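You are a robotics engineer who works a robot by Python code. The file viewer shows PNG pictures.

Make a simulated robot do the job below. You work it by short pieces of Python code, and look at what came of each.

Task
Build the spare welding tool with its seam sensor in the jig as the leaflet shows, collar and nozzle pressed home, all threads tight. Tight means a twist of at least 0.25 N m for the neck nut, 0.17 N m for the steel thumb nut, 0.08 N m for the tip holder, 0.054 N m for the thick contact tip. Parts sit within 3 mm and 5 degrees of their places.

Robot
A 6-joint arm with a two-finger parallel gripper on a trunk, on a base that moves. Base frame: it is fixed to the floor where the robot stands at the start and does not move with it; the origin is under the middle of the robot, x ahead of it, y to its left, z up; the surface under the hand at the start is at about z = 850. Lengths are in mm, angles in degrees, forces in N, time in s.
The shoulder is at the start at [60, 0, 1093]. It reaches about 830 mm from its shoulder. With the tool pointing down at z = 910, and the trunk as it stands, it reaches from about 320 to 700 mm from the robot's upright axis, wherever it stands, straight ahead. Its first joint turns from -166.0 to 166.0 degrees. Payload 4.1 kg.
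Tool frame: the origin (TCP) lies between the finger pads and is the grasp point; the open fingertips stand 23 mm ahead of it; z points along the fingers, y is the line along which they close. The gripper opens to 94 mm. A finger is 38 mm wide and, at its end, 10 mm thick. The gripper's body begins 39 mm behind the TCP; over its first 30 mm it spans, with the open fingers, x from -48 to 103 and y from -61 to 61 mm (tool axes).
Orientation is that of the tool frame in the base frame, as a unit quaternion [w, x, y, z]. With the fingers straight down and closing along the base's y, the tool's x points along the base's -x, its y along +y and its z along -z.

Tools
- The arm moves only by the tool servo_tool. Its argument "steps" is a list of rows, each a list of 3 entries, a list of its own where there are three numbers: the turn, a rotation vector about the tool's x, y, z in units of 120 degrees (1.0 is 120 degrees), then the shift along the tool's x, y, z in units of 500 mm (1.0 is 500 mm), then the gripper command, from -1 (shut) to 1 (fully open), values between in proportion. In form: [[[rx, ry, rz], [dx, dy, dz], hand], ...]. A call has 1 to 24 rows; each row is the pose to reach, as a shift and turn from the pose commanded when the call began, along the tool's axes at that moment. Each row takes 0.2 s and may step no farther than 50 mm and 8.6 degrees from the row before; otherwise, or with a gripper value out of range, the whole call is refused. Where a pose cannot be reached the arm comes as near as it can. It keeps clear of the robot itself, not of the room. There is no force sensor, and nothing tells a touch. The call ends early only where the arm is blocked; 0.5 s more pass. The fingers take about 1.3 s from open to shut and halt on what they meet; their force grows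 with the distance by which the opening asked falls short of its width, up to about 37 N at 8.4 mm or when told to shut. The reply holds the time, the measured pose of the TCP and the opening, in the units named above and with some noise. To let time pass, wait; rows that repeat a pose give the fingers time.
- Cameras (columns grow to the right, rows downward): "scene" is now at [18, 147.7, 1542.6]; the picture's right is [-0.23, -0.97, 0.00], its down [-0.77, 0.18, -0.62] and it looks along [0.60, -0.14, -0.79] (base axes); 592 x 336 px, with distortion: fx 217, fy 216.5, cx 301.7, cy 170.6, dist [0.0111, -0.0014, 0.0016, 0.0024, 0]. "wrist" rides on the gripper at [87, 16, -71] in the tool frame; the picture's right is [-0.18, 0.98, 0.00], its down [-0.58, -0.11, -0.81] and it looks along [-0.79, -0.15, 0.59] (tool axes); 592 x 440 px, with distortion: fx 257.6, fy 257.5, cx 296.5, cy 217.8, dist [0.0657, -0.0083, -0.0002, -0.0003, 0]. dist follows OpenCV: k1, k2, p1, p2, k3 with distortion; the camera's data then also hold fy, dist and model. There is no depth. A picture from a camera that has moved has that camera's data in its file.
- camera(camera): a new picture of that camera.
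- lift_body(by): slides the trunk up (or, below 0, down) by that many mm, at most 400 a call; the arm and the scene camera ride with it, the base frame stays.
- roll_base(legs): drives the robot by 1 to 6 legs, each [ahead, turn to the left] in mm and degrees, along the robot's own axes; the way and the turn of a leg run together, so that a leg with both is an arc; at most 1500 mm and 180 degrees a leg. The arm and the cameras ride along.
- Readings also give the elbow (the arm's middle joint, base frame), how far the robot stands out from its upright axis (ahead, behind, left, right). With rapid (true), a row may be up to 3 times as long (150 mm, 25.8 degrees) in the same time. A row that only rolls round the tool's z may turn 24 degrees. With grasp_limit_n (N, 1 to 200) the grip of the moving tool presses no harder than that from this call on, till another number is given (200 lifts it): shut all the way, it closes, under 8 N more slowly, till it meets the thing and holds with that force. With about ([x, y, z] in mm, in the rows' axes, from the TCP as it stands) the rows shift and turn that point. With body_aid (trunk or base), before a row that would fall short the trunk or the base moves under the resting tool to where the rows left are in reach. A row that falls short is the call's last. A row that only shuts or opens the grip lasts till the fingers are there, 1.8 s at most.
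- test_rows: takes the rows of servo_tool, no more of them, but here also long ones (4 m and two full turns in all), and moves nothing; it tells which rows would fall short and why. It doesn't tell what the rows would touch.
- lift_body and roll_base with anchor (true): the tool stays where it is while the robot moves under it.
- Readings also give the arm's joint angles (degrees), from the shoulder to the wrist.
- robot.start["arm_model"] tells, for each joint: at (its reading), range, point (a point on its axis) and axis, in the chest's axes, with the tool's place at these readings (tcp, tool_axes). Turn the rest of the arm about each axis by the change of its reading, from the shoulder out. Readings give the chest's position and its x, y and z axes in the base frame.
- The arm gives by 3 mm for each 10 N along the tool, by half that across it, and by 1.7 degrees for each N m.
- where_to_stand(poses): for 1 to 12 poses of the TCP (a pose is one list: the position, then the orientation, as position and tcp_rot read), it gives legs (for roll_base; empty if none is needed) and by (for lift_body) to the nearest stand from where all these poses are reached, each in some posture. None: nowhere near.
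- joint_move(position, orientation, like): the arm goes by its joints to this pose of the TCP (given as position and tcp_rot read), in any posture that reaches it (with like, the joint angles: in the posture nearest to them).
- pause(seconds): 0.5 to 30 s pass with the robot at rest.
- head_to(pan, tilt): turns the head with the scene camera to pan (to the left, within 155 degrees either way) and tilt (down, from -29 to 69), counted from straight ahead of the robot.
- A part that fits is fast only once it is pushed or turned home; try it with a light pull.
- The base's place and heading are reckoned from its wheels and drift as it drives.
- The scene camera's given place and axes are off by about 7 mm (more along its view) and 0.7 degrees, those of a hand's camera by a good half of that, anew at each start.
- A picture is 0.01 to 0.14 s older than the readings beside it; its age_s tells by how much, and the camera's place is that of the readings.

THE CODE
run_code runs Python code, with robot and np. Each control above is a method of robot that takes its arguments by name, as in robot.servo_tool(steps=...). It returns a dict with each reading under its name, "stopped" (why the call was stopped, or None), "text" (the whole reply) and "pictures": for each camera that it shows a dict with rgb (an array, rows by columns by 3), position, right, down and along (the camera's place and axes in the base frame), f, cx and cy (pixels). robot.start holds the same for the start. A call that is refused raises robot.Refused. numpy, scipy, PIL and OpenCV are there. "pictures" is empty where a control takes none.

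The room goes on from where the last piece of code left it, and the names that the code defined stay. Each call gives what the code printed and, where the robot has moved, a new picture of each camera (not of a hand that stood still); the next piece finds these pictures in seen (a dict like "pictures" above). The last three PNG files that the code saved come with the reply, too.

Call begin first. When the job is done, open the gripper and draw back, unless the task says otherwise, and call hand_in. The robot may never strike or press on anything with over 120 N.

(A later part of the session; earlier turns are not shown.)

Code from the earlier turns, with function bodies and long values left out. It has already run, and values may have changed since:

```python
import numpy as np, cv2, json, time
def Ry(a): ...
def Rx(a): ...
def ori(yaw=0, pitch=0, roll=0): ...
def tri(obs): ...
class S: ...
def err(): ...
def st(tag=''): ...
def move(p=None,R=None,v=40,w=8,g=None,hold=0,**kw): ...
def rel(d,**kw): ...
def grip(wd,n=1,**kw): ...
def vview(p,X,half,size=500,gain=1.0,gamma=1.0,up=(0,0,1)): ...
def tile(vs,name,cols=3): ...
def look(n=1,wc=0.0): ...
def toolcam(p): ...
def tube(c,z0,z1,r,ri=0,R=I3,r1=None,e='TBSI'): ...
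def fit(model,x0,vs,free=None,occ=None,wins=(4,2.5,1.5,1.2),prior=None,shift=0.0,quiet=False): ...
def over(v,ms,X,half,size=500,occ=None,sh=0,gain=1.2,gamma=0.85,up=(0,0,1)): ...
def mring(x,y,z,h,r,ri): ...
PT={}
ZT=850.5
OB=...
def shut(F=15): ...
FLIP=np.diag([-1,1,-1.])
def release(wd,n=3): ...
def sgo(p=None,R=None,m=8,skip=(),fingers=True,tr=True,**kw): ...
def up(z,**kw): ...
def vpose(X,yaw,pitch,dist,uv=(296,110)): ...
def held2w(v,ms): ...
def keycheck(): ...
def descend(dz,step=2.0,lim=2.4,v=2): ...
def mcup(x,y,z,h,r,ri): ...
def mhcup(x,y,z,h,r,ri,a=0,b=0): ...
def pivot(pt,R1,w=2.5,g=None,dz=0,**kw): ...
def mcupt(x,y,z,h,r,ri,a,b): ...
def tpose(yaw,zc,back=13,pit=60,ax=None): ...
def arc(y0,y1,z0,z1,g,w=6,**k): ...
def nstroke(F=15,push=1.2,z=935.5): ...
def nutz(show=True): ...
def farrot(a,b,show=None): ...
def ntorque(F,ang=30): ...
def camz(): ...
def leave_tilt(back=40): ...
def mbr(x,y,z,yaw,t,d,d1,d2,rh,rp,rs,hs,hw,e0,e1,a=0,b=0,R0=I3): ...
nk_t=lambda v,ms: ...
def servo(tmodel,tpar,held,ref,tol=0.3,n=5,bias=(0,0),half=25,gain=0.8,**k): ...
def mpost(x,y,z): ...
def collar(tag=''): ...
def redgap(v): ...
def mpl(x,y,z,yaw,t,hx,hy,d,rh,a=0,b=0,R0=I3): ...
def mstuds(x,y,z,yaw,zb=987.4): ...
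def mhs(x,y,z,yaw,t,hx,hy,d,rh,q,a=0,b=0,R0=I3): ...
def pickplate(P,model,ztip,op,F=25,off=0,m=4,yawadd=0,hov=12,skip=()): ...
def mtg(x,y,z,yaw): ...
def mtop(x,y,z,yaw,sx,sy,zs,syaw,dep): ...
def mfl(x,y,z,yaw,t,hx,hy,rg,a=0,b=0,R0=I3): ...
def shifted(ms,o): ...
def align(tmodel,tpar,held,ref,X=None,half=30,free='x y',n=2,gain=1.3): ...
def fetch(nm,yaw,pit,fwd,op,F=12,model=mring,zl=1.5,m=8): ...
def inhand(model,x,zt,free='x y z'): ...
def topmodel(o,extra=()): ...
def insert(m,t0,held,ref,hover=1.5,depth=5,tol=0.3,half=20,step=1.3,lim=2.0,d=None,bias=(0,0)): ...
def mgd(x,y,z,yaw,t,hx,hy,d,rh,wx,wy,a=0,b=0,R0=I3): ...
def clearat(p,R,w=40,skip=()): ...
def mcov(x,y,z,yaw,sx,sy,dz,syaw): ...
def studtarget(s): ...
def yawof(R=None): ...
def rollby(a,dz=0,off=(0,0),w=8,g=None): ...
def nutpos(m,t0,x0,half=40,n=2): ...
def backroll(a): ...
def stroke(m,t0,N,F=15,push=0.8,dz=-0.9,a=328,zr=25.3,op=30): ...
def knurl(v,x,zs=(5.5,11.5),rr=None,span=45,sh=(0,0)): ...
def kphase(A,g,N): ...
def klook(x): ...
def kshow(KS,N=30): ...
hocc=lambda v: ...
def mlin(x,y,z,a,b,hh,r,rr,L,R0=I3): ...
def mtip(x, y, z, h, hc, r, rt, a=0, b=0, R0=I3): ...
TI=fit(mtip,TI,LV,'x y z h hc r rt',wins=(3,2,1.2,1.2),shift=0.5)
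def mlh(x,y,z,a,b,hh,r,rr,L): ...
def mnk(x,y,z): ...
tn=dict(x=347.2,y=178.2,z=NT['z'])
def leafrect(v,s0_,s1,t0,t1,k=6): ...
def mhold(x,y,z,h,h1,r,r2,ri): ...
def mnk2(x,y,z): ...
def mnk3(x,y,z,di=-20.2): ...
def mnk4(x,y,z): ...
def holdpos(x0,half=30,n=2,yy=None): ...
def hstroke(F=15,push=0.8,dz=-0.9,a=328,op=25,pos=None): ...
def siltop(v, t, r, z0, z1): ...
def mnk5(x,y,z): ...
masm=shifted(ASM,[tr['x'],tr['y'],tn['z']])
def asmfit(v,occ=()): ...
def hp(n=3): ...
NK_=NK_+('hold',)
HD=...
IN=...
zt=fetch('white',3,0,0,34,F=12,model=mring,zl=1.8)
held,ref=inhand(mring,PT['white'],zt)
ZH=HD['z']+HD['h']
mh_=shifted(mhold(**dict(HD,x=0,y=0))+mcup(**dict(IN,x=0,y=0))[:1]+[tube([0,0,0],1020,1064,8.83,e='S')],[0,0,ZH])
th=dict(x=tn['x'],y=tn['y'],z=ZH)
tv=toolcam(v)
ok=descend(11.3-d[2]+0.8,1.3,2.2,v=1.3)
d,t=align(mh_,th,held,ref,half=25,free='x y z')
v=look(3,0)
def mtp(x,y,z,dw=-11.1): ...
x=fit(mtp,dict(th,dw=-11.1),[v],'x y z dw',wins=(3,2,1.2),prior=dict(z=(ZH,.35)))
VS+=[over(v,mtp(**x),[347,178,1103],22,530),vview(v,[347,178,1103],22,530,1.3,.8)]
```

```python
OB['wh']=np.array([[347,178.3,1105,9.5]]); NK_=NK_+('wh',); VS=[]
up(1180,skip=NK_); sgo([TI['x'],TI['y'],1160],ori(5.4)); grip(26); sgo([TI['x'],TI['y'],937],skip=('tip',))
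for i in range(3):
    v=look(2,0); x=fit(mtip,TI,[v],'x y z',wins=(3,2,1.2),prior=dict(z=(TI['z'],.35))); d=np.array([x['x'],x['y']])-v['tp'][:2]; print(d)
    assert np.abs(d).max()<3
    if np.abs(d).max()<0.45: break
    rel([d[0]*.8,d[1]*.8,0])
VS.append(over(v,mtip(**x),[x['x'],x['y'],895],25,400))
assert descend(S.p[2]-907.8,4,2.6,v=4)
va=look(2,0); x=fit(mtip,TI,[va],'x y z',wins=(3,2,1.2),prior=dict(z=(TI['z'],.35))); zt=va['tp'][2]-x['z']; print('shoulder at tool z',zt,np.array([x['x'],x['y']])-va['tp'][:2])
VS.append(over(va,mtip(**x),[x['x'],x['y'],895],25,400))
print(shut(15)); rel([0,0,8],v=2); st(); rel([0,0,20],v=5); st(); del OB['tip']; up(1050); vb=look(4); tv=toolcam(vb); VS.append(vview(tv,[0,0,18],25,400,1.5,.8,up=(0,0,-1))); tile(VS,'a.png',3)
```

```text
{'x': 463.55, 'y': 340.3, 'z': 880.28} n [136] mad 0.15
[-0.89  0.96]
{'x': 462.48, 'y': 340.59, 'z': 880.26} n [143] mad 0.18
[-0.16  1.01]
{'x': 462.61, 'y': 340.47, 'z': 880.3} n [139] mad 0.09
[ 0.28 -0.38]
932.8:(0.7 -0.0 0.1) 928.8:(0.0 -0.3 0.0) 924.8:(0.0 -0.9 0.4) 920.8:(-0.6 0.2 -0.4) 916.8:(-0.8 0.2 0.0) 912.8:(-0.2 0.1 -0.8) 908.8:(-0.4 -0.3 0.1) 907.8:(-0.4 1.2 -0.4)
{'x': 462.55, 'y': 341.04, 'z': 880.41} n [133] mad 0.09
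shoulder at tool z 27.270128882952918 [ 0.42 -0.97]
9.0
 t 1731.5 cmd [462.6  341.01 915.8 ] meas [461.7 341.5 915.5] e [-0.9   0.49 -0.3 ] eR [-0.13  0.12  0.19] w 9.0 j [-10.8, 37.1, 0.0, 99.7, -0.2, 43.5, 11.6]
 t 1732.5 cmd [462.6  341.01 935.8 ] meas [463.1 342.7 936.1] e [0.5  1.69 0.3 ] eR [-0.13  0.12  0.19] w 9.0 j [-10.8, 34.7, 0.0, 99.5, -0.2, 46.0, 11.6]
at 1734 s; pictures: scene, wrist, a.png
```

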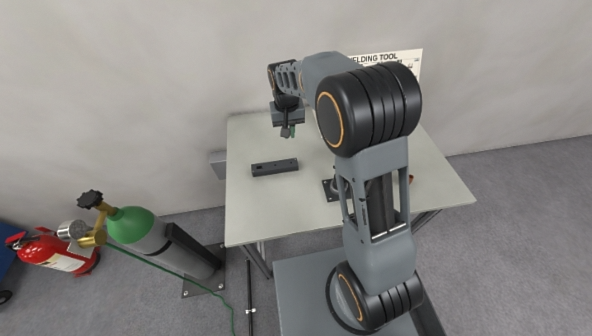

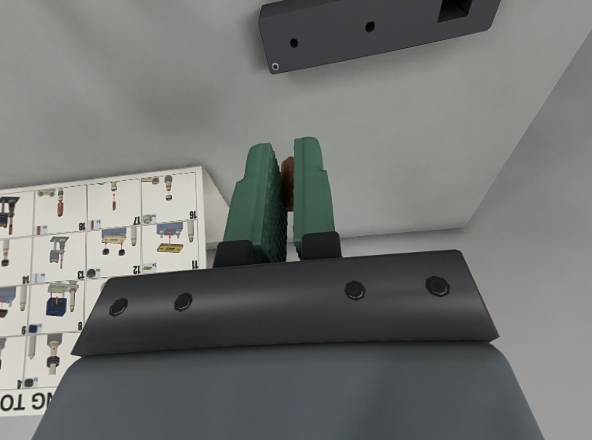

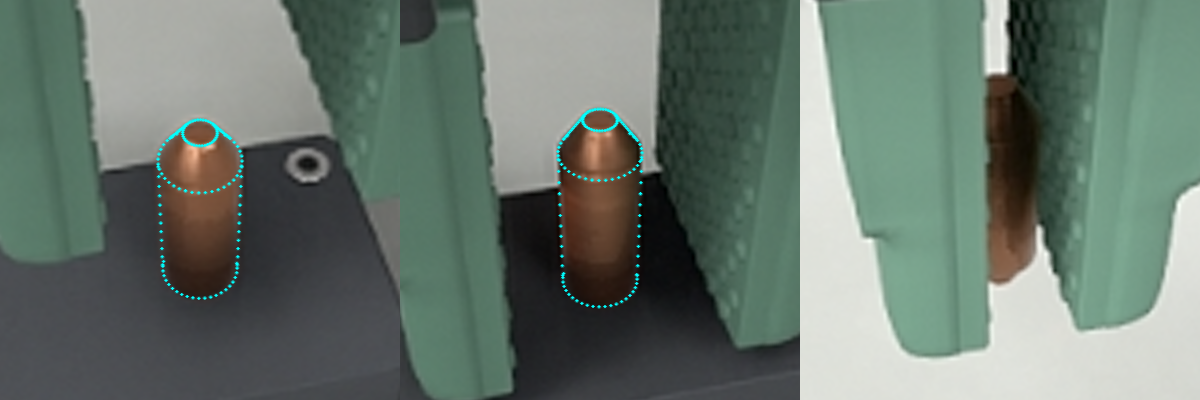

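```python
def mtiph(x,y,z,ls,rs=2.5,a=0,b=0):
    R=Rx(a)@Ry(b)@FLIP
    return mtip(x,y,z,TI['h'],TI['hc'],TI['r'],TI['rt'],a,b,FLIP)+[tube([x,y,z],-ls,0,rs,0,R,e='BS')]
HT=fit(mtiph,dict(x=-0.3,y=0.1,z=27.3,ls=4.5),[tv],'x y z ls',wins=(3,2,1.2,1.2),prior=dict(z=(27.3,0.3),y=(0.15,0.3)))
tile([over(tv,mtiph(**HT),[0,0,17],20,700,up=(0,0,-1),gain=1.6),vview(tv,[0,0,17],20,700,1.6,.8,up=(0,0,-1))],'a.png')
```

```text
{'x': -0.39, 'y': 0.07, 'z': 27.26, 'ls': 4.49} n [52] mad 0.07
at 1734 s; pictures: a.png
```

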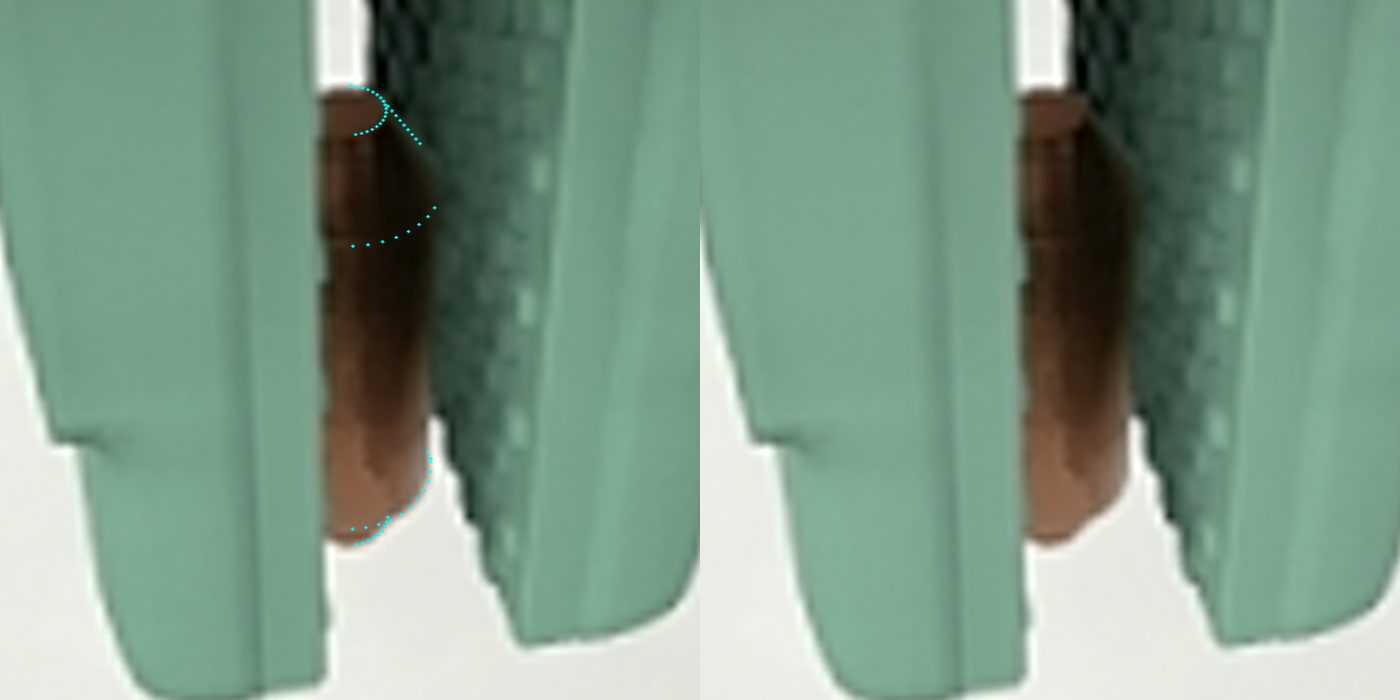

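```python
held=mtiph(**HT); ref=np.array([HT['x'],HT['y'],HT['z']+4.7]); VS=[]
up(1190); sgo([tn['x'],tn['y'],1190],ori(5.4)); sgo([tn['x'],tn['y'],ZH+ref[2]+14],v=10)
v=look(4,1); hw=held2w(v,held)
WR=dict(PT['white'],x=tn['x'],y=tn['y'],z=ZH-11.0); HH=dict(HD,x=tn['x'],y=tn['y'],ri=2.9); II=dict(IN,x=tn['x'],y=tn['y'])
def mall(x,y,wx,wy,ix,iy,ri): return mhold(**dict(HH,x=x,y=y,ri=ri))+mcup(**dict(WR,x=x+wx,y=y+wy))+mcup(**dict(II,x=x+ix,y=y+iy))
A_=fit(mall,dict(x=tn['x'],y=tn['y'],wx=0,wy=0,ix=0,iy=0,ri=2.9),[v],None,occ=hw,wins=(3,2,1.2,1.2),prior=dict(wx=(0,.3),wy=(0,.3),ix=(0,.3),iy=(0,.3)))
ts=asmfit(v,hw+mall(**A_)); print(ts)
tile([over(v,mall(**A_)+hw,[347,178,1108],20,600),vview(v,[347,178,1108],20,600,1.3,.8)],'a.png')
```

```text
{'x': 346.9, 'y': 178.69, 'wx': -0.07, 'wy': 0.33, 'ix': 0.27, 'iy': 0.12, 'ri': 3.33} n [255] mad 0.23
{'x': 347.55865670287255, 'y': 178.76906669593475, 'z': 1085.232781429104}
at 1738 s; pictures: scene, wrist, a.png
```

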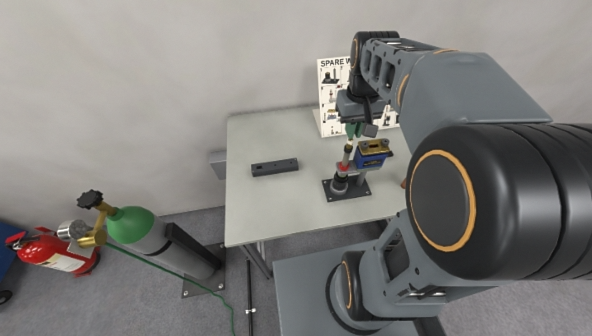

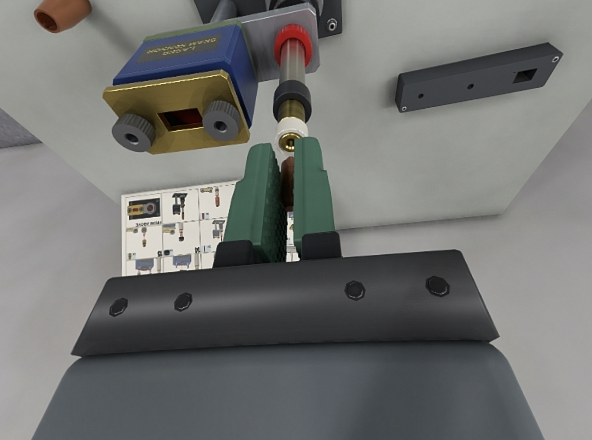

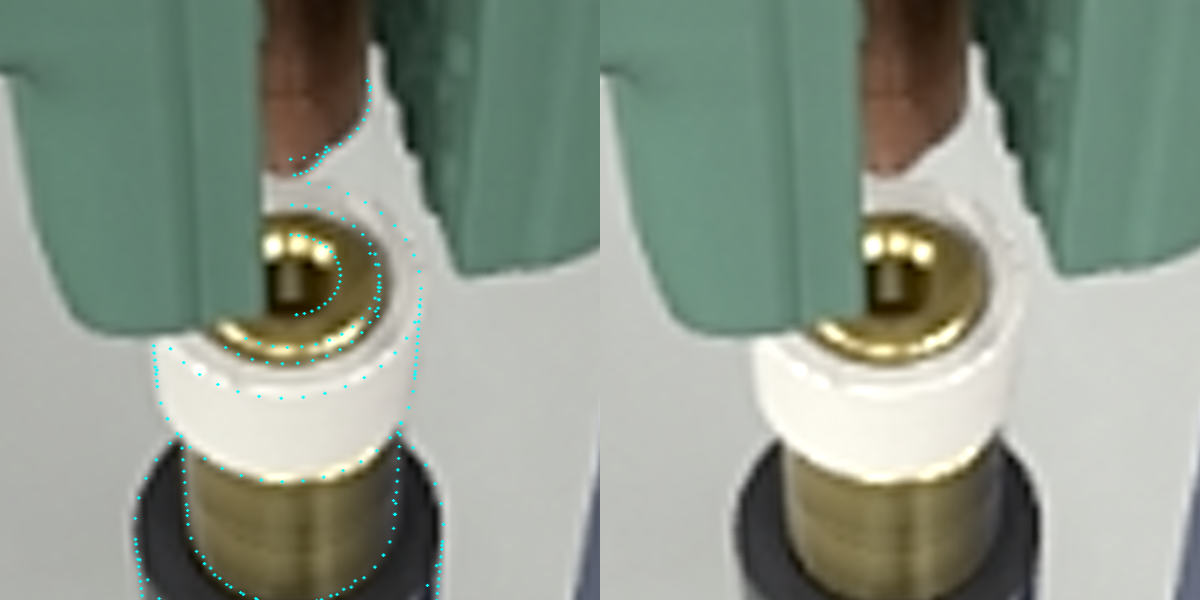

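```python
VS=[]
mt_=shifted(mall(**A_)+masm(**ts),[A_['x'],A_['y'],ZH]); tt=dict(x=A_['x'],y=A_['y'],z=ZH)
d,t=align(mt_,tt,held,ref,half=22,free='x y z')
rel([d[0]*.8,d[1]*.8,d[2]+2],v=4); d,t=servo(mt_,tt,held,ref,tol=0.3,n=7,half=22,free='x y z')
for i in range(8):
    rel([0,0,-0.9],v=1); e,er=err(); print('cmd %.1f'%S.p[2],e,end=' '); d,t=align(mt_,tt,held,ref,half=22,free='x y z')
    lag=(t['z']-d[2]+ref[2])-S.p[2]
    if (e[2]>1.3 and lag>1.3 and d[2]>-1) or d[2]>2.8: break
tile([VS[0],VS[-3],VS[-1]],'a.png',3)
```

```text
to go [  0.12  -0.23 -12.93] at [ 346.51  179.11 1123.61] target dz -0.4
to go [-0.23 -0.17 -2.59] at [ 347.47  179.16 1113.4 ] target dz -0.2
cmd 1144.8 [-0.15  0.16  0.25] to go [-0.18 -0.24 -2.64] at [ 347.46  179.18 1113.49] target dz -0.2
cmd 1143.9 [-0.45 -0.14  1.15] to go [-0.4  -0.32 -1.35] at [ 346.78  177.96 1111.99] target dz -0.4
cmd 1143.0 [-0.15 -0.34 -0.35] to go [-0.65 -0.16 -0.26] at [ 347.24  178.16 1110.83] target dz -0.5
cmd 1142.1 [-0.15  0.76  0.05] to go [-0.7   0.12  0.94] at [ 347.51  179.02 1110.05] target dz -0.0
cmd 1141.2 [-0.15  0.86  0.95] to go [-0.7   0.12  0.97] at [ 347.52  179.11 1110.06] target dz -0.0
cmd 1140.3 [-0.25  0.76  1.85] to go [-0.64  0.15  0.96] at [ 347.44  179.01 1110.04] target dz -0.0
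at 1741 s; pictures: scene, wrist, a.png
```

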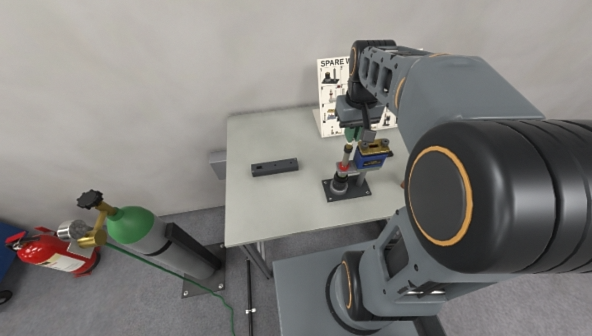

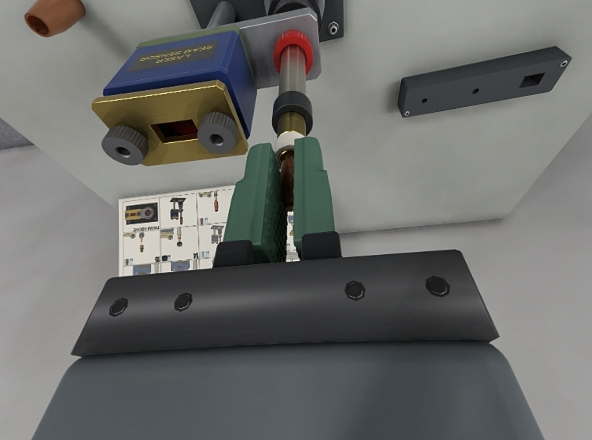

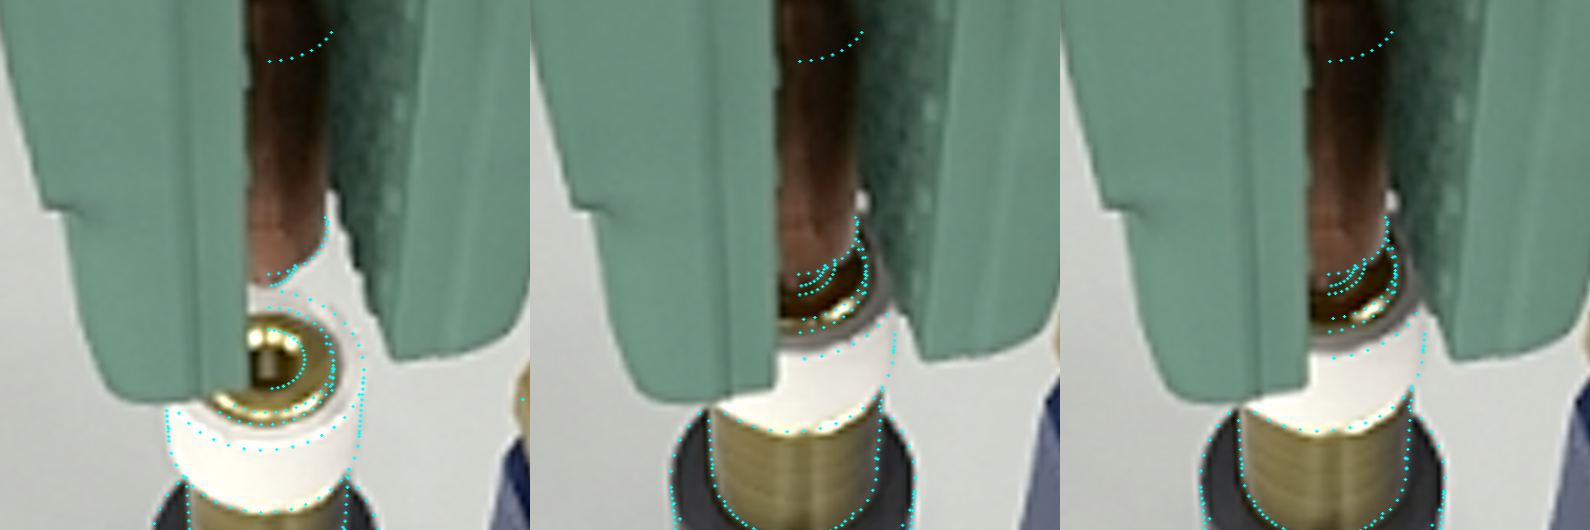

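```python
VS=[]
def tipin():
    v=look(3,0); tv=toolcam(v); h=fit(lambda x,z:mtiph(**dict(HT,x=x,z=z))[:2],dict(x=HT['x'],z=HT['z']),[tv],'z',wins=(3,2,1.2),quiet=True)
    hw=held2w(v,mtiph(**dict(HT,z=h['z']))); t=fit(mt_,tt,[v],'x y z',occ=hw,wins=(3,2,1.2),prior=dict(x=(tt['x'],1.0),y=(tt['y'],1.0),z=(tt['z'],0.35)),quiet=True)
    a=v['tp']+v['tR']@[HT['x'],HT['y'],h['z']]; d=a-[t['x'],t['y'],t['z']]; print('in-hand z %.2f; shoulder rel. holder top'%h['z'],d,'cmd z %.1f'%S.p[2])
    VS.append(over(v,mt_(**t)+hw,[t['x'],t['y'],t['z']+10],26,400,gain=1.4)); return d
rel([-0.6,0,0.4]); tipin()
o=(HT['x'],0)
rollby(152,0,off=o); st(); rollby(-152,-0.3,off=o); st(); tipin()
rollby(-176,-0.5,off=o); st(); tipin(); tile(VS,'a.png',3)
```

```text
in-hand z 27.35; shoulder rel. holder top [ 0.63 -0.14  3.63] cmd z 1140.7
 t 1745.9 cmd [ 347.09  178.13 1140.75] meas [ 347.   178.7 1140.2] e [-0.09  0.57 -0.55] eR [-0.02 -0.21  0.14] w 8.8 j [10.5, -4.9, 0.0, 115.1, 0.0, 69.9, -161.5]
 t 1750.3 cmd [ 346.35  178.24 1140.45] meas [ 347.1  178.7 1139.8] e [ 0.75  0.46 -0.65] eR [-0.15 -0.14  0.12] w 9.5 j [10.4, -5.1, 0.0, 115.4, 0.0, 69.5, -9.5]
in-hand z 26.76; shoulder rel. holder top [ 0.77 -0.15  3.04] cmd z 1140.4
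 t 1755.3 cmd [ 347.12  178.34 1139.95] meas [ 347.   177.6 1139.5] e [-0.12 -0.74 -0.45] eR [-0.08  0.13 -0.09] w 9.5 j [10.4, -4.8, 0.0, 115.2, -0.1, 69.8, 166.6]
in-hand z 26.94; shoulder rel. holder top [ 0.91 -0.44  2.2 ] cmd z 1139.9
at 1755 s; pictures: scene, wrist, a.png
```

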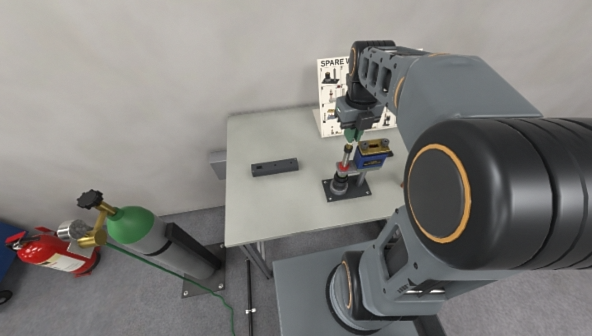

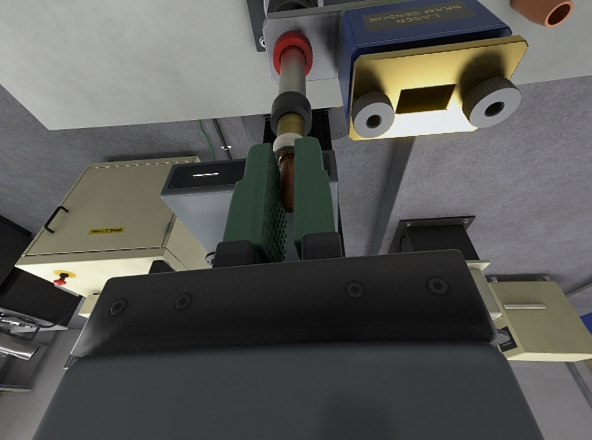

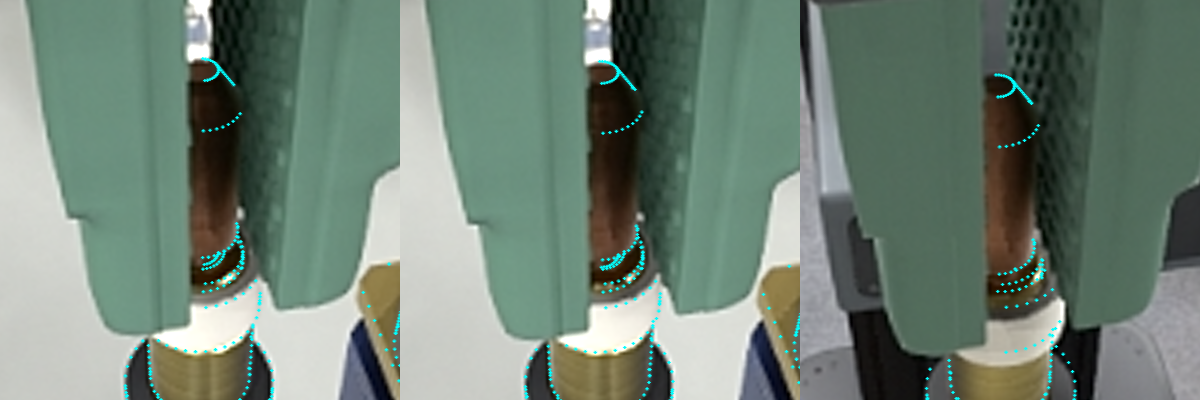

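```python
VS=[]; z0=np.mean([camz() for _ in range(3)]); rel([0,0,1.2],v=1); st(); rel([0,0,1.2],v=1); st(); z1=np.mean([camz() for _ in range(3)]); print(z0,z1); tipin(); rel([0,0,-2.4],v=1.2); tipin(); tile(VS,'a.png',3)
```

```text
t 1755.8 cmd [ 347.12  178.34 1141.15] meas [ 347.   177.6 1139.5] e [-0.12 -0.74 -1.65] eR [0.03 0.14 0.02] w 9.5 j [10.4, -4.8, 0.0, 115.2, -0.1, 69.8, 166.5]
 t 1756.3 cmd [ 347.12  178.34 1142.35] meas [ 347.   177.6 1139.6] e [-0.12 -0.74 -2.75] eR [0.04 0.14 0.14] w 9.5 j [10.4, -4.8, 0.0, 115.2, -0.1, 69.9, 166.5]
1139.94512158217 1140.3369554201577
in-hand z 26.91; shoulder rel. holder top [ 0.63 -0.34  2.29] cmd z 1142.3
in-hand z 26.93; shoulder rel. holder top [ 0.64 -0.3   2.16] cmd z 1139.9
at 1757 s; pictures: scene, wrist, a.png
```

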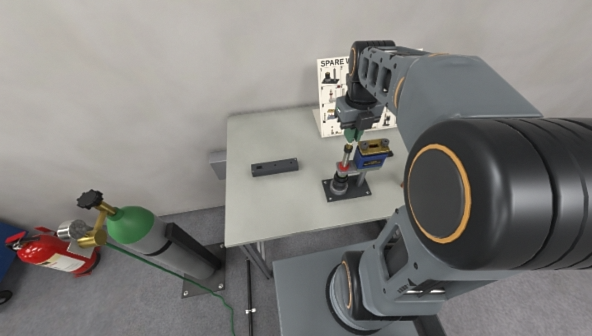

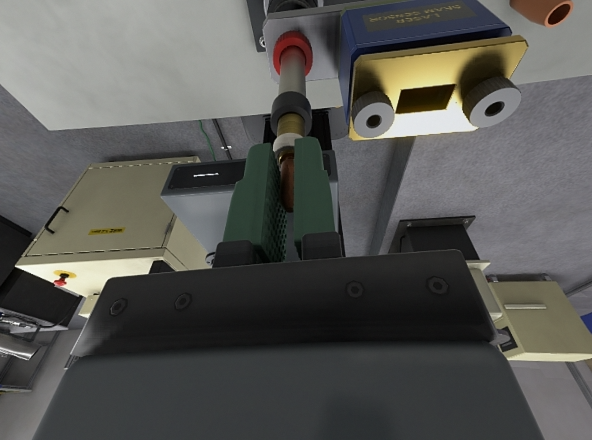

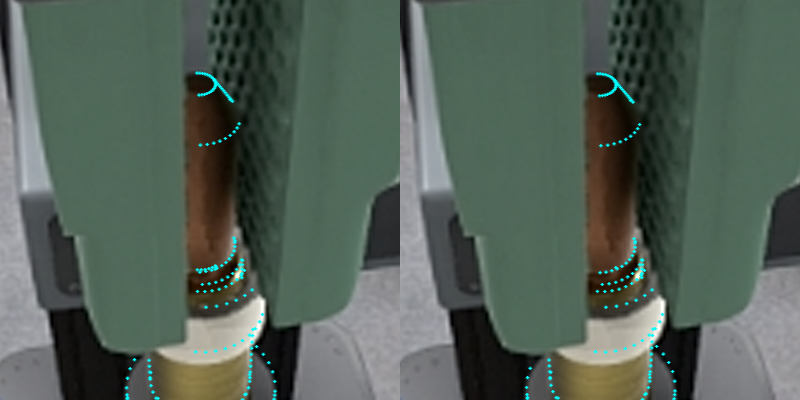

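```python
VS=[]; TQ=dict(TI,x=tt['x'],y=tt['y'],z=ZH+2.4)
def tp_(n=3):
    v=look(n,0); t=fit(mt_,tt,[v],'x y z',occ=mtip(**TQ),wins=(3,2,1.2),prior=dict(x=(tt['x'],1.0),y=(tt['y'],1.0),z=(tt['z'],0.35)),quiet=True)
    zt_=siltop(v,t,2.0,t['z']+23,t['z']+34)-t['z']
    x=fit(mtip,dict(TQ,x=t['x'],y=t['y'],z=t['z']+zt_-TI['h']),[v],'x y z',wins=(3,2,1.2),prior=dict(x=(t['x'],.15),y=(t['y'],.15)),quiet=True); TQ['z']=ZH+x['z']-t['z']
    VS.append(over(v,mtip(**x),[t['x'],t['y'],t['z']+10],26,400,gain=1.3)); print('sil %.2f shoulder %.2f'%(zt_-TI['h'],x['z']-t['z']),v['tp']-[t['x'],t['y'],t['z']]); return zt_,None
release(20,2); move([346.9,178.3,1139.8]); backroll(176); tp_(); backroll(152)
for k in range(3): hstroke(pos=tp_,dz=-0.7,push=0.4,op=20)
st(); tile(VS,'a.png',4)
```

```text
sil 3.21 shoulder 3.17 [-0.36  0.34 28.74]
w 8.9 8.9 e [ 0.3 -0.2 -0.1] [0.04 0.03 0.14] sil 2.06 shoulder 2.14 [ 0.08  0.16 28.28]
w 9.1 9.2 e [-0.7 -0.1 -0.1] [0.04 0.14 0.14] sil 1.11 shoulder 1.15 [-0.81  0.37 27.62]
w 9.1 9.2 e [-1.   0.4 -0.3] [-0.08  0.13 -0.09] sil 0.26 shoulder 0.30 [-0.78  0.02 26.34]
 t 1818.7 cmd [ 346.9  178.3 1137.7] meas [ 345.7  178.6 1137.7] e [-1.2  0.3  0. ] eR [0.04 0.12 0.14] w 20.2 j [10.4, -4.9, 0.0, 115.6, 0.1, 69.4, -161.6]
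at 1819 s; pictures: scene, wrist, a.png
```

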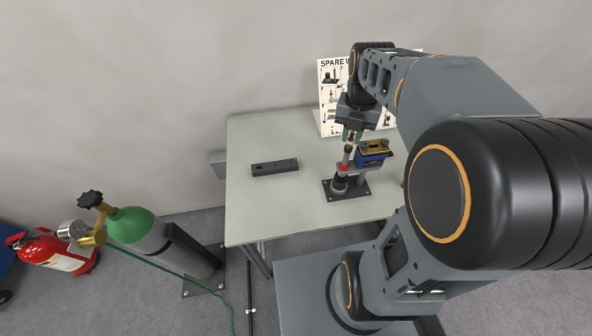

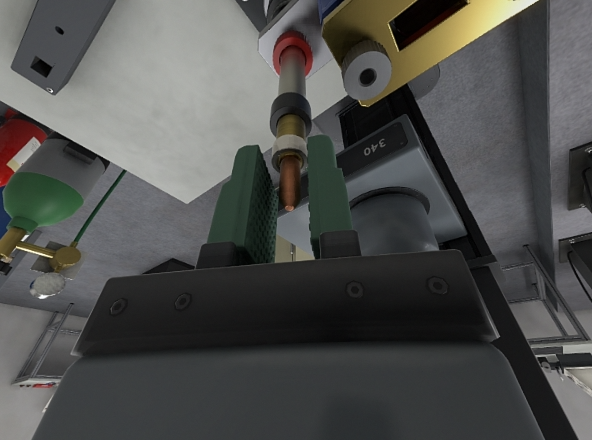

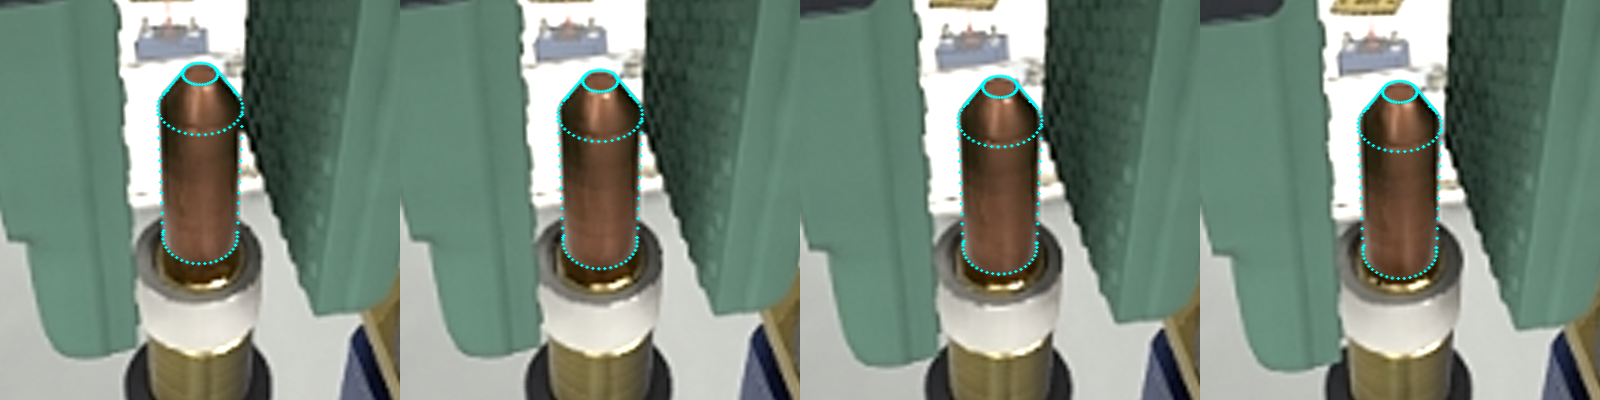

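```python
VS=[]; rel([0.3,-0.1,0])
hstroke(pos=tp_,dz=-0.3,push=0.2,op=20); hstroke(pos=tp_,dz=0,push=0.1,op=20)
st(); tile(VS,'a.png',4)
```

```text
w 9.1 9.0 e [-2.6 -0.2 -0.3] [ 0.03  0.14 -0.09] sil 0.01 shoulder 0.05 [-0.42 -0.75 26.73]
w 9.1 9.0 e [-0.2 -0.4  0.6] [ 0.05 -0.09  0.14] sil -0.04 shoulder 0.03 [-0.41  0.22 26.61]
 t 1855.5 cmd [ 347.2  178.2 1137.4] meas [ 346.5  177.4 1138.4] e [-0.7 -0.8  1. ] eR [0.04 0.12 0.36] w 20.2 j [10.5, -4.7, 0.0, 115.5, 0.1, 69.4, -161.7]
at 1855 s; pictures: scene, wrist, a.png
```

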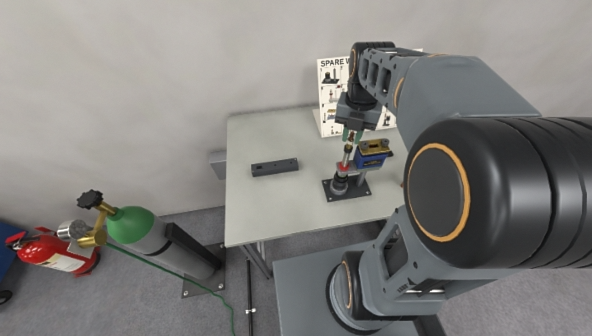

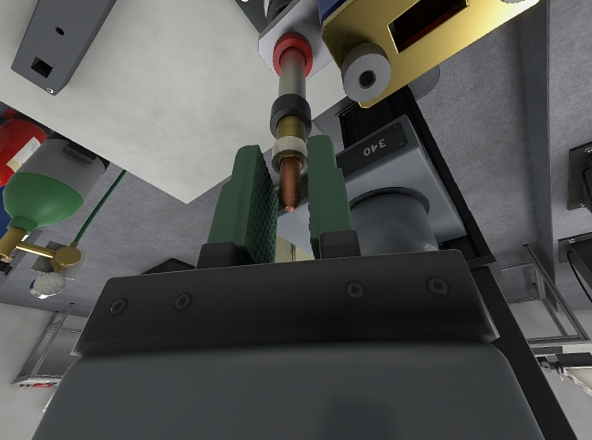

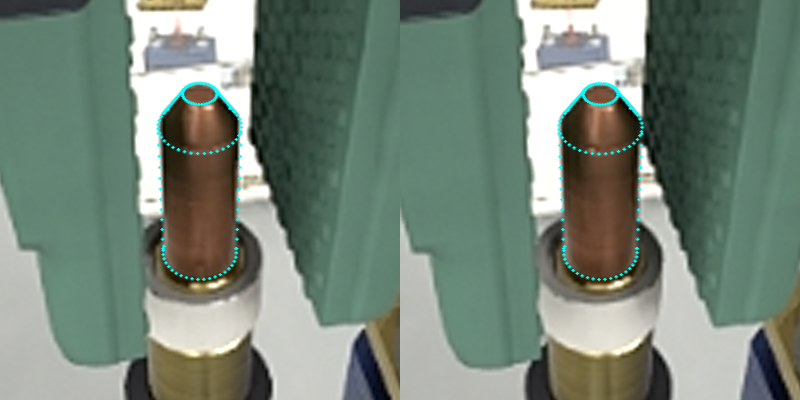

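```python
VS=[]; print(shut(200)); E=[]
for k in range(12): rollby(-24,w=3); E.append(np.r_[err()[0],err()[1][2]])
print(np.array(E)); release(20,2); backroll(288-152); tp_(); st()
OB['tp']=np.array([[347,178.3,z,5.] for z in (1115,1121,1127,1134)]); NK_=NK_+('tp',)
up(1200,skip=NK_); tile(VS,'a.png')
X=np.array([330,-58,880.])
for yaw,pit in ((-30,20),(-70,20),(10,20),(60,20)):
    p,R=vpose(X,yaw,pit,160,uv=(296,95)); print(yaw,p,clearat(p,R))
```

```text
9.1
[[-0.7  -0.6   0.9   0.07]
 [-0.6  -0.5   0.9   0.27]
 [-0.2  -0.6   0.9   0.11]
 [-0.1  -0.6   0.9   0.07]
 [-0.2  -0.6   0.9  -0.18]
 [-0.2  -0.8   0.8   0.17]
 [-0.5  -0.7   0.8   0.18]
 [-0.7  -0.4   0.8   0.07]
 [-0.2  -0.8   1.1   0.07]
 [-0.4  -0.8   1.2   0.35]
 [-0.3  -0.6   1.4   0.15]
 [-1.3  -0.3   0.8   0.28]]
sil -0.14 shoulder -0.11 [-0.34  0.24 26.53]
 t 1884.8 cmd [ 347.2  178.2 1137.4] meas [ 346.   177.9 1137.5] e [-1.2 -0.3  0.1] eR [ 0.07 -0.02  0.35] w 19.7 j [10.5, -4.9, 0.0, 115.7, 0.2, 69.1, -9.8]
-30 [318.68 -54.14 950.84] (0.0, (43, 'gp', 'body'), array([ 48.,  16., 129.,  15.,  15., -26.]))
-70 [323.81 -47.77 950.84] (0.0, (6, 'gp', 'cam'), array([ 40.,  18., 128., -33.,  22.,  66.]))
10 [318.85 -62.32 950.84] (0.0, (54, 'gp', 'body'), array([ 54.,  20., 123.,  35.,  30., -88.]))
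60 [326.14 -69.32 950.84] (0.0, (74, 'nozzle', 'body'), array([  55.,   28.,  110.,   25.,   51., -126.]))
at 1886 s; pictures: scene, wrist, a.png
```

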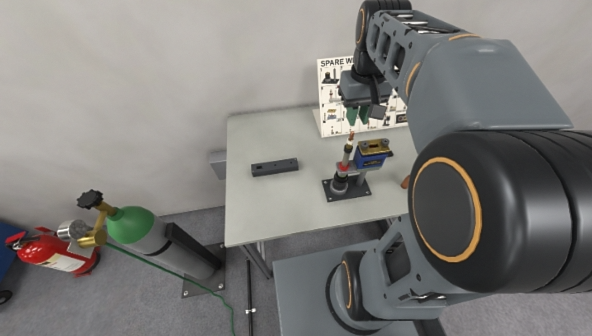

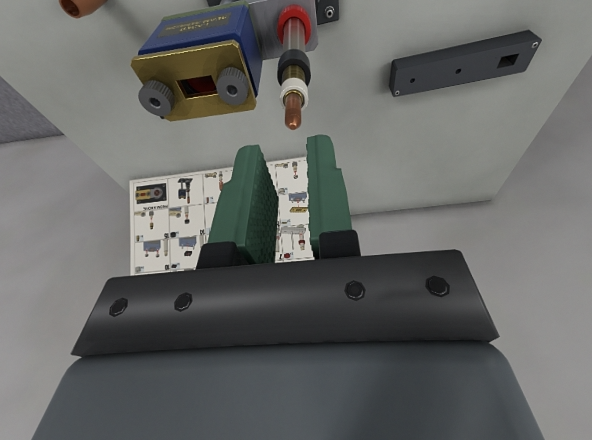

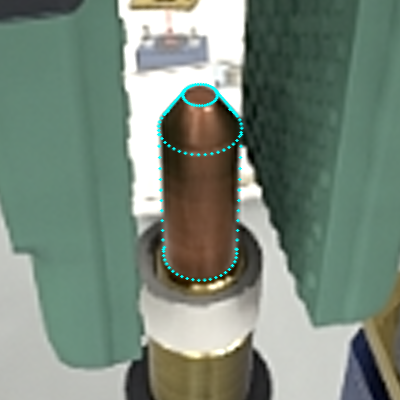

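```python
NV=[]; grip(45); sgo([340,-60,1190],ori(20,10))
for yaw,pit in ((15,20),(75,20)):
    p,R=vpose(X,yaw,pit,165,uv=(296,100)); sgo([p[0],p[1],max(S.p[2],p[2])],R); sgo(p,R); NV.append(look(3,1))
tile([vview(v,X,45,700,1.3,.8) for v in NV],'a.png',2)
```

```text
at 1893 s; pictures: scene, wrist, a.png
```

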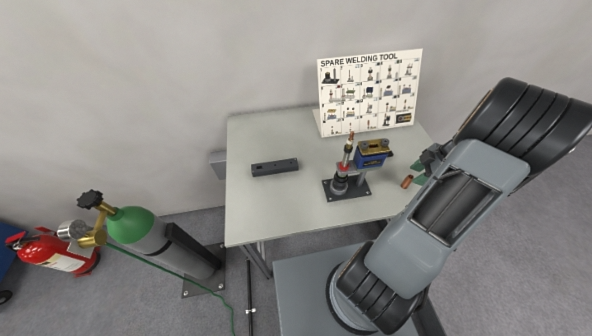

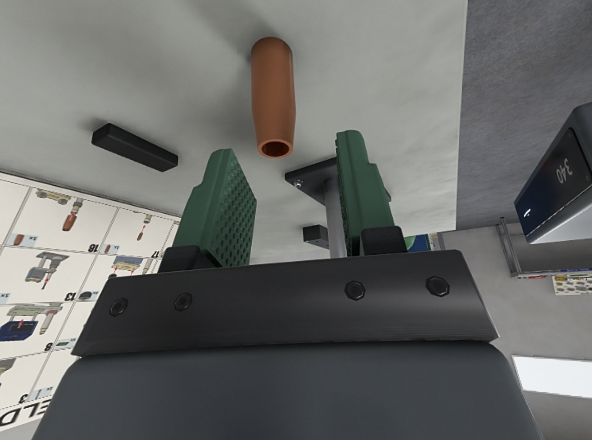

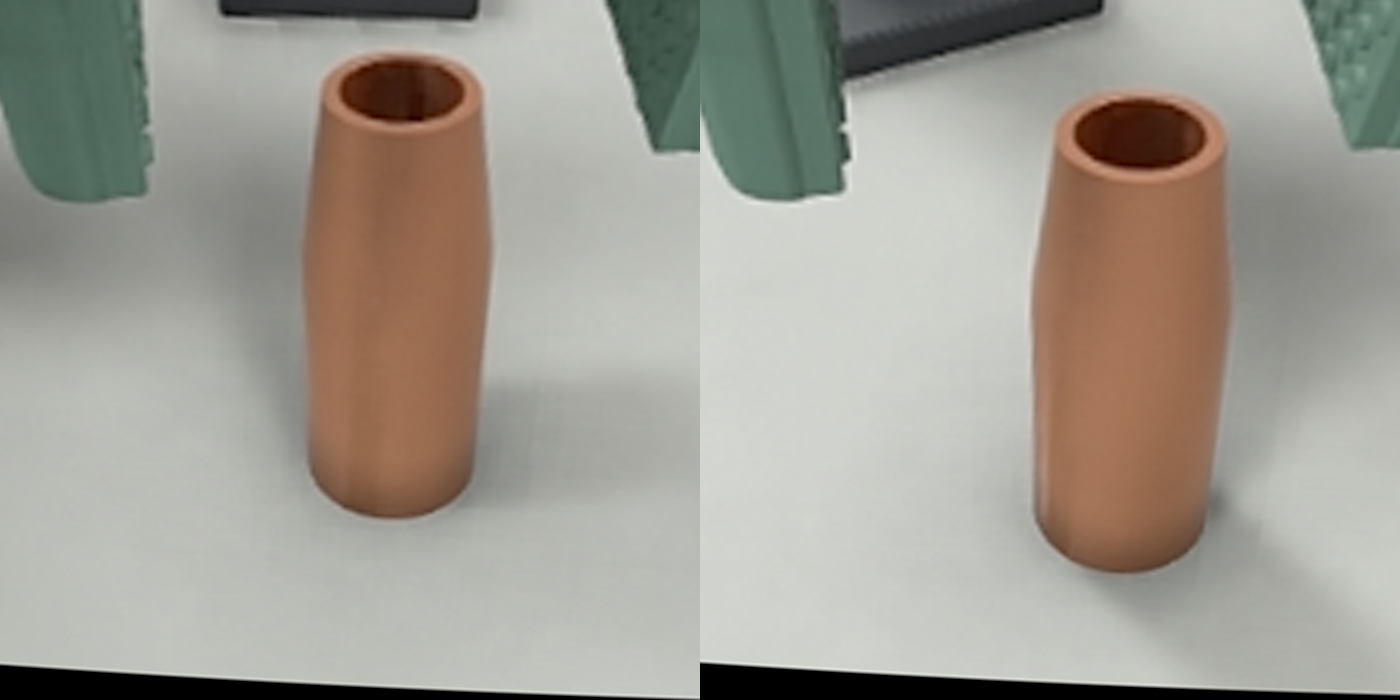

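```python
def mnoz(x,y,z,h,h1,r,rt,ri): return [tube([x,y,z],0,h1,r,0,e='BS'),tube([x,y,z],h1,h,r,ri,r1=rt,e='TSI')]
W=[vview(v,X,45,700) for v in NV]; Xt,res=tri([(W[0],(403,92)),(W[1],(1141-700,135))]); print(Xt,res)
PT['noz']=dict(x=Xt[0],y=Xt[1],z=ZT,h=Xt[2]-ZT,h1=37,r=12,rt=9.3,ri=7)
PT['noz']=fit(mnoz,PT['noz'],NV,'x y h h1 r rt ri',wins=(3,2,1.2,1.2),shift=0.4); sh=S.sh.copy()
tile([over(v,mnoz(**PT['noz']),X,45,600,sh=sh[i]) for i,v in enumerate(NV)],'a.png',2)
for yaw in (10,40,75): print(yaw,clearat(np.array([PT['noz']['x'],PT['noz']['y'],ZT+45]),ori(yaw),skip=('nozzle',)))
```

```text
[338.77 -63.24 912.86] [0.2754429658693019, 0.2892187804479404]
{'x': 339.37, 'y': -62.78, 'h': 61.93, 'h1': 38.47, 'r': 12.32, 'rt': 9.41, 'ri': 7.36} n [150, 147] mad 0.13 sh [[0.4, -0.2, 0.1], [-0.4, 0.2, 0.2]]
10 (0.0, (54, 'gp', 'body'), array([ 45.,  33., 112.,  -0.,  35., -49.]))
40 (0.0, (43, 'gp', 'body'), array([ 45.,  33., 112.,  -0.,  35., -79.]))
75 (0.0, (63, 'cov', 'fore'), array([  45.,   33.,  112.,    0.,   35., -114.]))
at 1893 s; pictures: a.png
```

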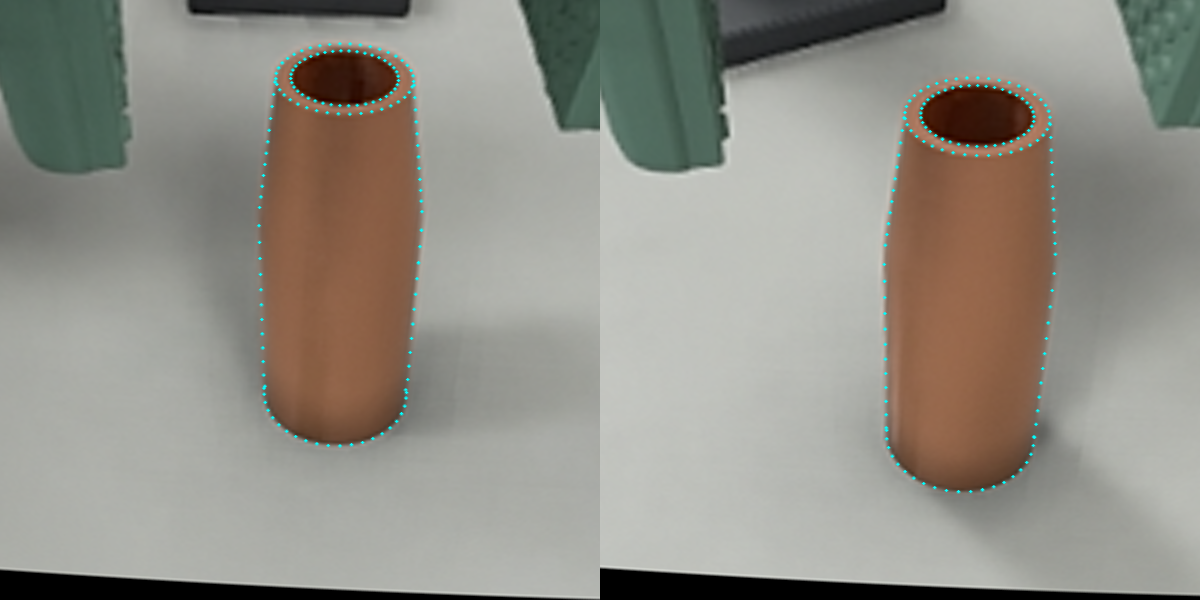

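```python
VS=[]; del OB['nozzle']; up(1000)
zt=fetch('noz',20,0,0,42,F=20,model=mnoz,zl=13)
held,ref=inhand(mnoz,PT['noz'],zt); print(ref); tile(VS,'b.png',2); VS=[]
up(1215); sgo([tn['x'],tn['y'],1215],ori(5.4))
sgo([tn['x'],tn['y'],ZH+27.4+ref[2]+10],v=10)
v=look(3,1); hw=held2w(v,held)
def mall2(x,y,wx,wy,ix,iy): return mall(x,y,wx,wy,ix,iy,3.3)+mtip(**dict(TI,x=x,y=y,z=ZH))
B_=fit(mall2,dict(x=tn['x'],y=tn['y'],wx=0,wy=0,ix=0,iy=0),[v],None,occ=hw,wins=(3,2,1.2,1.2),prior=dict(wx=(0,.3),wy=(0,.3),ix=(0,.3),iy=(0,.3)))
ts=asmfit(v,hw+mall2(**B_)); print(ts)
tile([over(v,mall2(**B_)+hw+masm(**ts),[347,178,1130],45,700)],'a.png')
```

```text
{'x': 339.32, 'y': -62.88} n [137] mad 0.17
{'x': 338.96, 'y': -62.72} n [139] mad 0.09
935.1:(0.6 0.5 2.0) 931.1:(0.4 0.7 -1.2) 927.1:(0.6 0.3 0.3) 923.1:(0.3 -1.1 0.4) 919.1:(0.3 -0.3 -0.1) 915.1:(0.7 -1.4 -0.4) 911.1:(0.4 -0.7 1.0) 907.1:(1.4 -0.1 0.6) 903.1:(0.0 0.4 0.6) 899.1:(-0.1 -1.4 -0.4) 895.1:(0.6 0.6 0.3) 891.1:(0.3 -0.1 -0.8) 887.1:(0.3 0.4 -0.5) 886.5:(0.8 -0.3 0.5)
width 24.6
width 24.6 zt 36.04225822101182
{'x': 0.24, 'y': 0.16, 'z': 36.65} n [83] mad 0.21
[ 0.24  0.16 36.65]
{'x': 346.94, 'y': 178.17, 'wx': -0.13, 'wy': 0.54, 'ix': 0.19, 'iy': 0.19} n [328] mad 0.2
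{'x': 347.3186791599738, 'y': 178.3688426104578, 'z': 1085.4346609278523}
at 1914 s; pictures: scene, wrist, b.png, a.png
```

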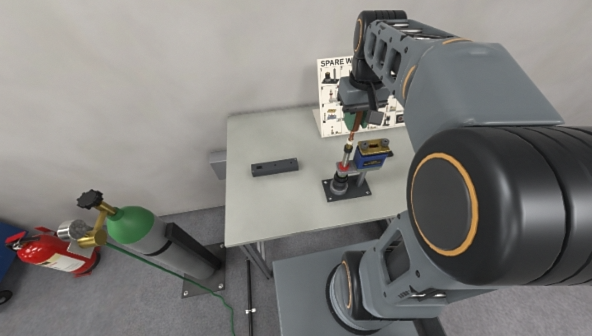

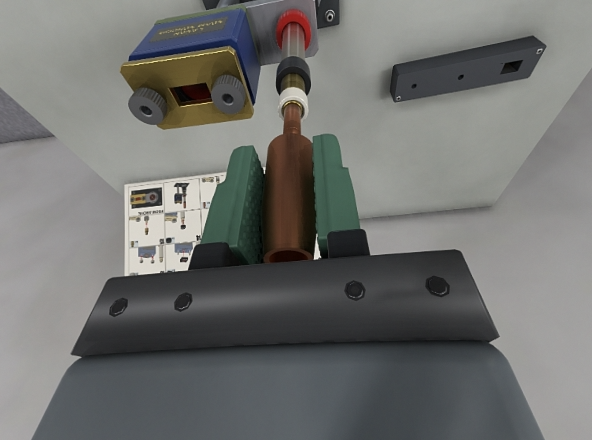

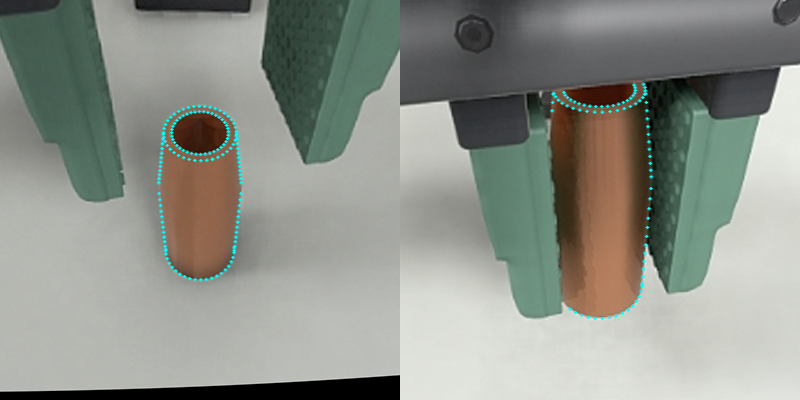

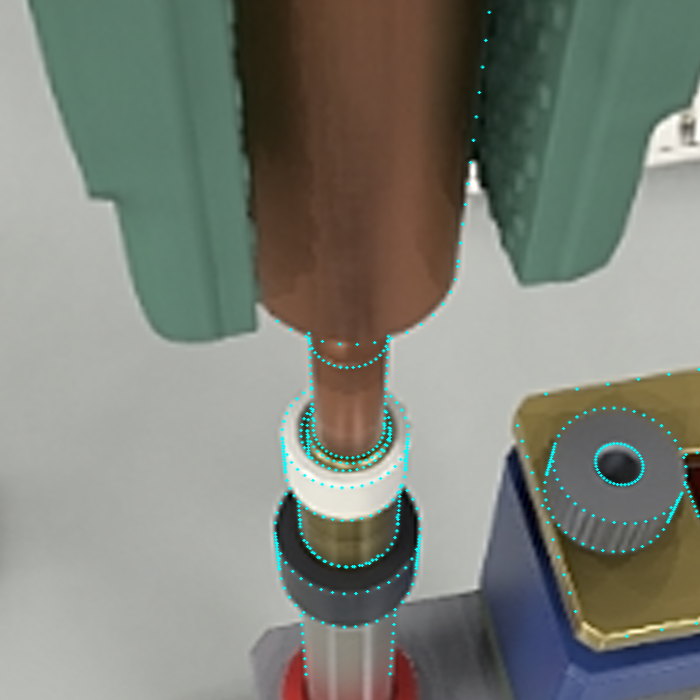

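```python
VS=[]; ZW=ZH-1.1
oz=[B_['x']+0.5*B_['wx'],B_['y']+0.5*B_['wy'],ZW]; mz=shifted(mall2(**B_)+masm(**ts),oz); tz=dict(x=oz[0],y=oz[1],z=ZW)
d,t=align(mz,tz,held,ref,half=30,free='x y z'); rel([d[0]*.8,d[1]*.8,0]); assert descend(-d[2]-8,5,2.8,v=5)
ok,d=insert(mz,tz,held,ref,hover=2.5,depth=5,tol=0.3,half=30,lim=2.3); print(ok,d); st()
tile([VS[1],VS[-2],VS[-1]],'a.png',3)
```

```text
to go [ -0.11   0.59 -38.83] at [ 347.08  177.67 1148.75] target dz -0.0
1180.3:(0.4 1.0 -0.7) 1175.3:(1.0 0.9 -0.4) 1170.3:(0.4 -0.3 0.1) 1165.3:(0.3 0.1 1.0) 1160.3:(-0.1 0.2 -1.0) 1155.3:(1.3 0.2 1.0) 1154.5:(1.4 0.1 1.3)
to go [-0.26  0.16 -9.02] at [ 347.33  178.55 1119.07] target dz 0.1
to go [-0.4  -0.   -1.58] at [ 347.48  179.12 1111.14] target dz -0.4
to go [-0.4   0.01 -1.66] at [ 347.52  179.12 1111.25] target dz -0.3
to go [ 0.59 -0.11 -1.22] at [ 345.7   178.66 1110.7 ] target dz -0.5
to go [-0.76 -0.07 -1.95] at [ 347.12  178.61 1111.43] target dz -0.5
to go [ 0.4  -0.19 -1.63] at [ 346.02  178.94 1111.35] target dz -0.2
to go [ 0.39 -0.21 -1.71] at [ 346.07  178.94 1111.41] target dz -0.2
to go [ 0.35 -0.21 -1.77] at [ 346.13  178.94 1111.46] target dz -0.3
1146.6:(0.4 -1.5 -0.4) 1145.3:(0.3 -0.7 0.6) 1144.0:(0.3 -0.7 1.8) 1142.7:(1.1 -0.4 0.3) 1141.4:(0.0 -0.7 0.1) 1141.2:(-0.1 -0.7 0.2)
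to go [0.32 0.56 4.96] at [ 345.94  177.85 1104.56] target dz -0.4
True [0.32 0.56 4.96]
 t 1924.0 cmd [ 346.68  178.04 1141.17] meas [ 346.6  177.3 1141.4] e [-0.08 -0.74  0.23] eR [0.12 0.12 0.01] w 24.6 j [10.6, -5.0, 0.0, 115.1, 0.2, 69.9, -10.1]
at 1924 s; pictures: scene, wrist, a.png
```

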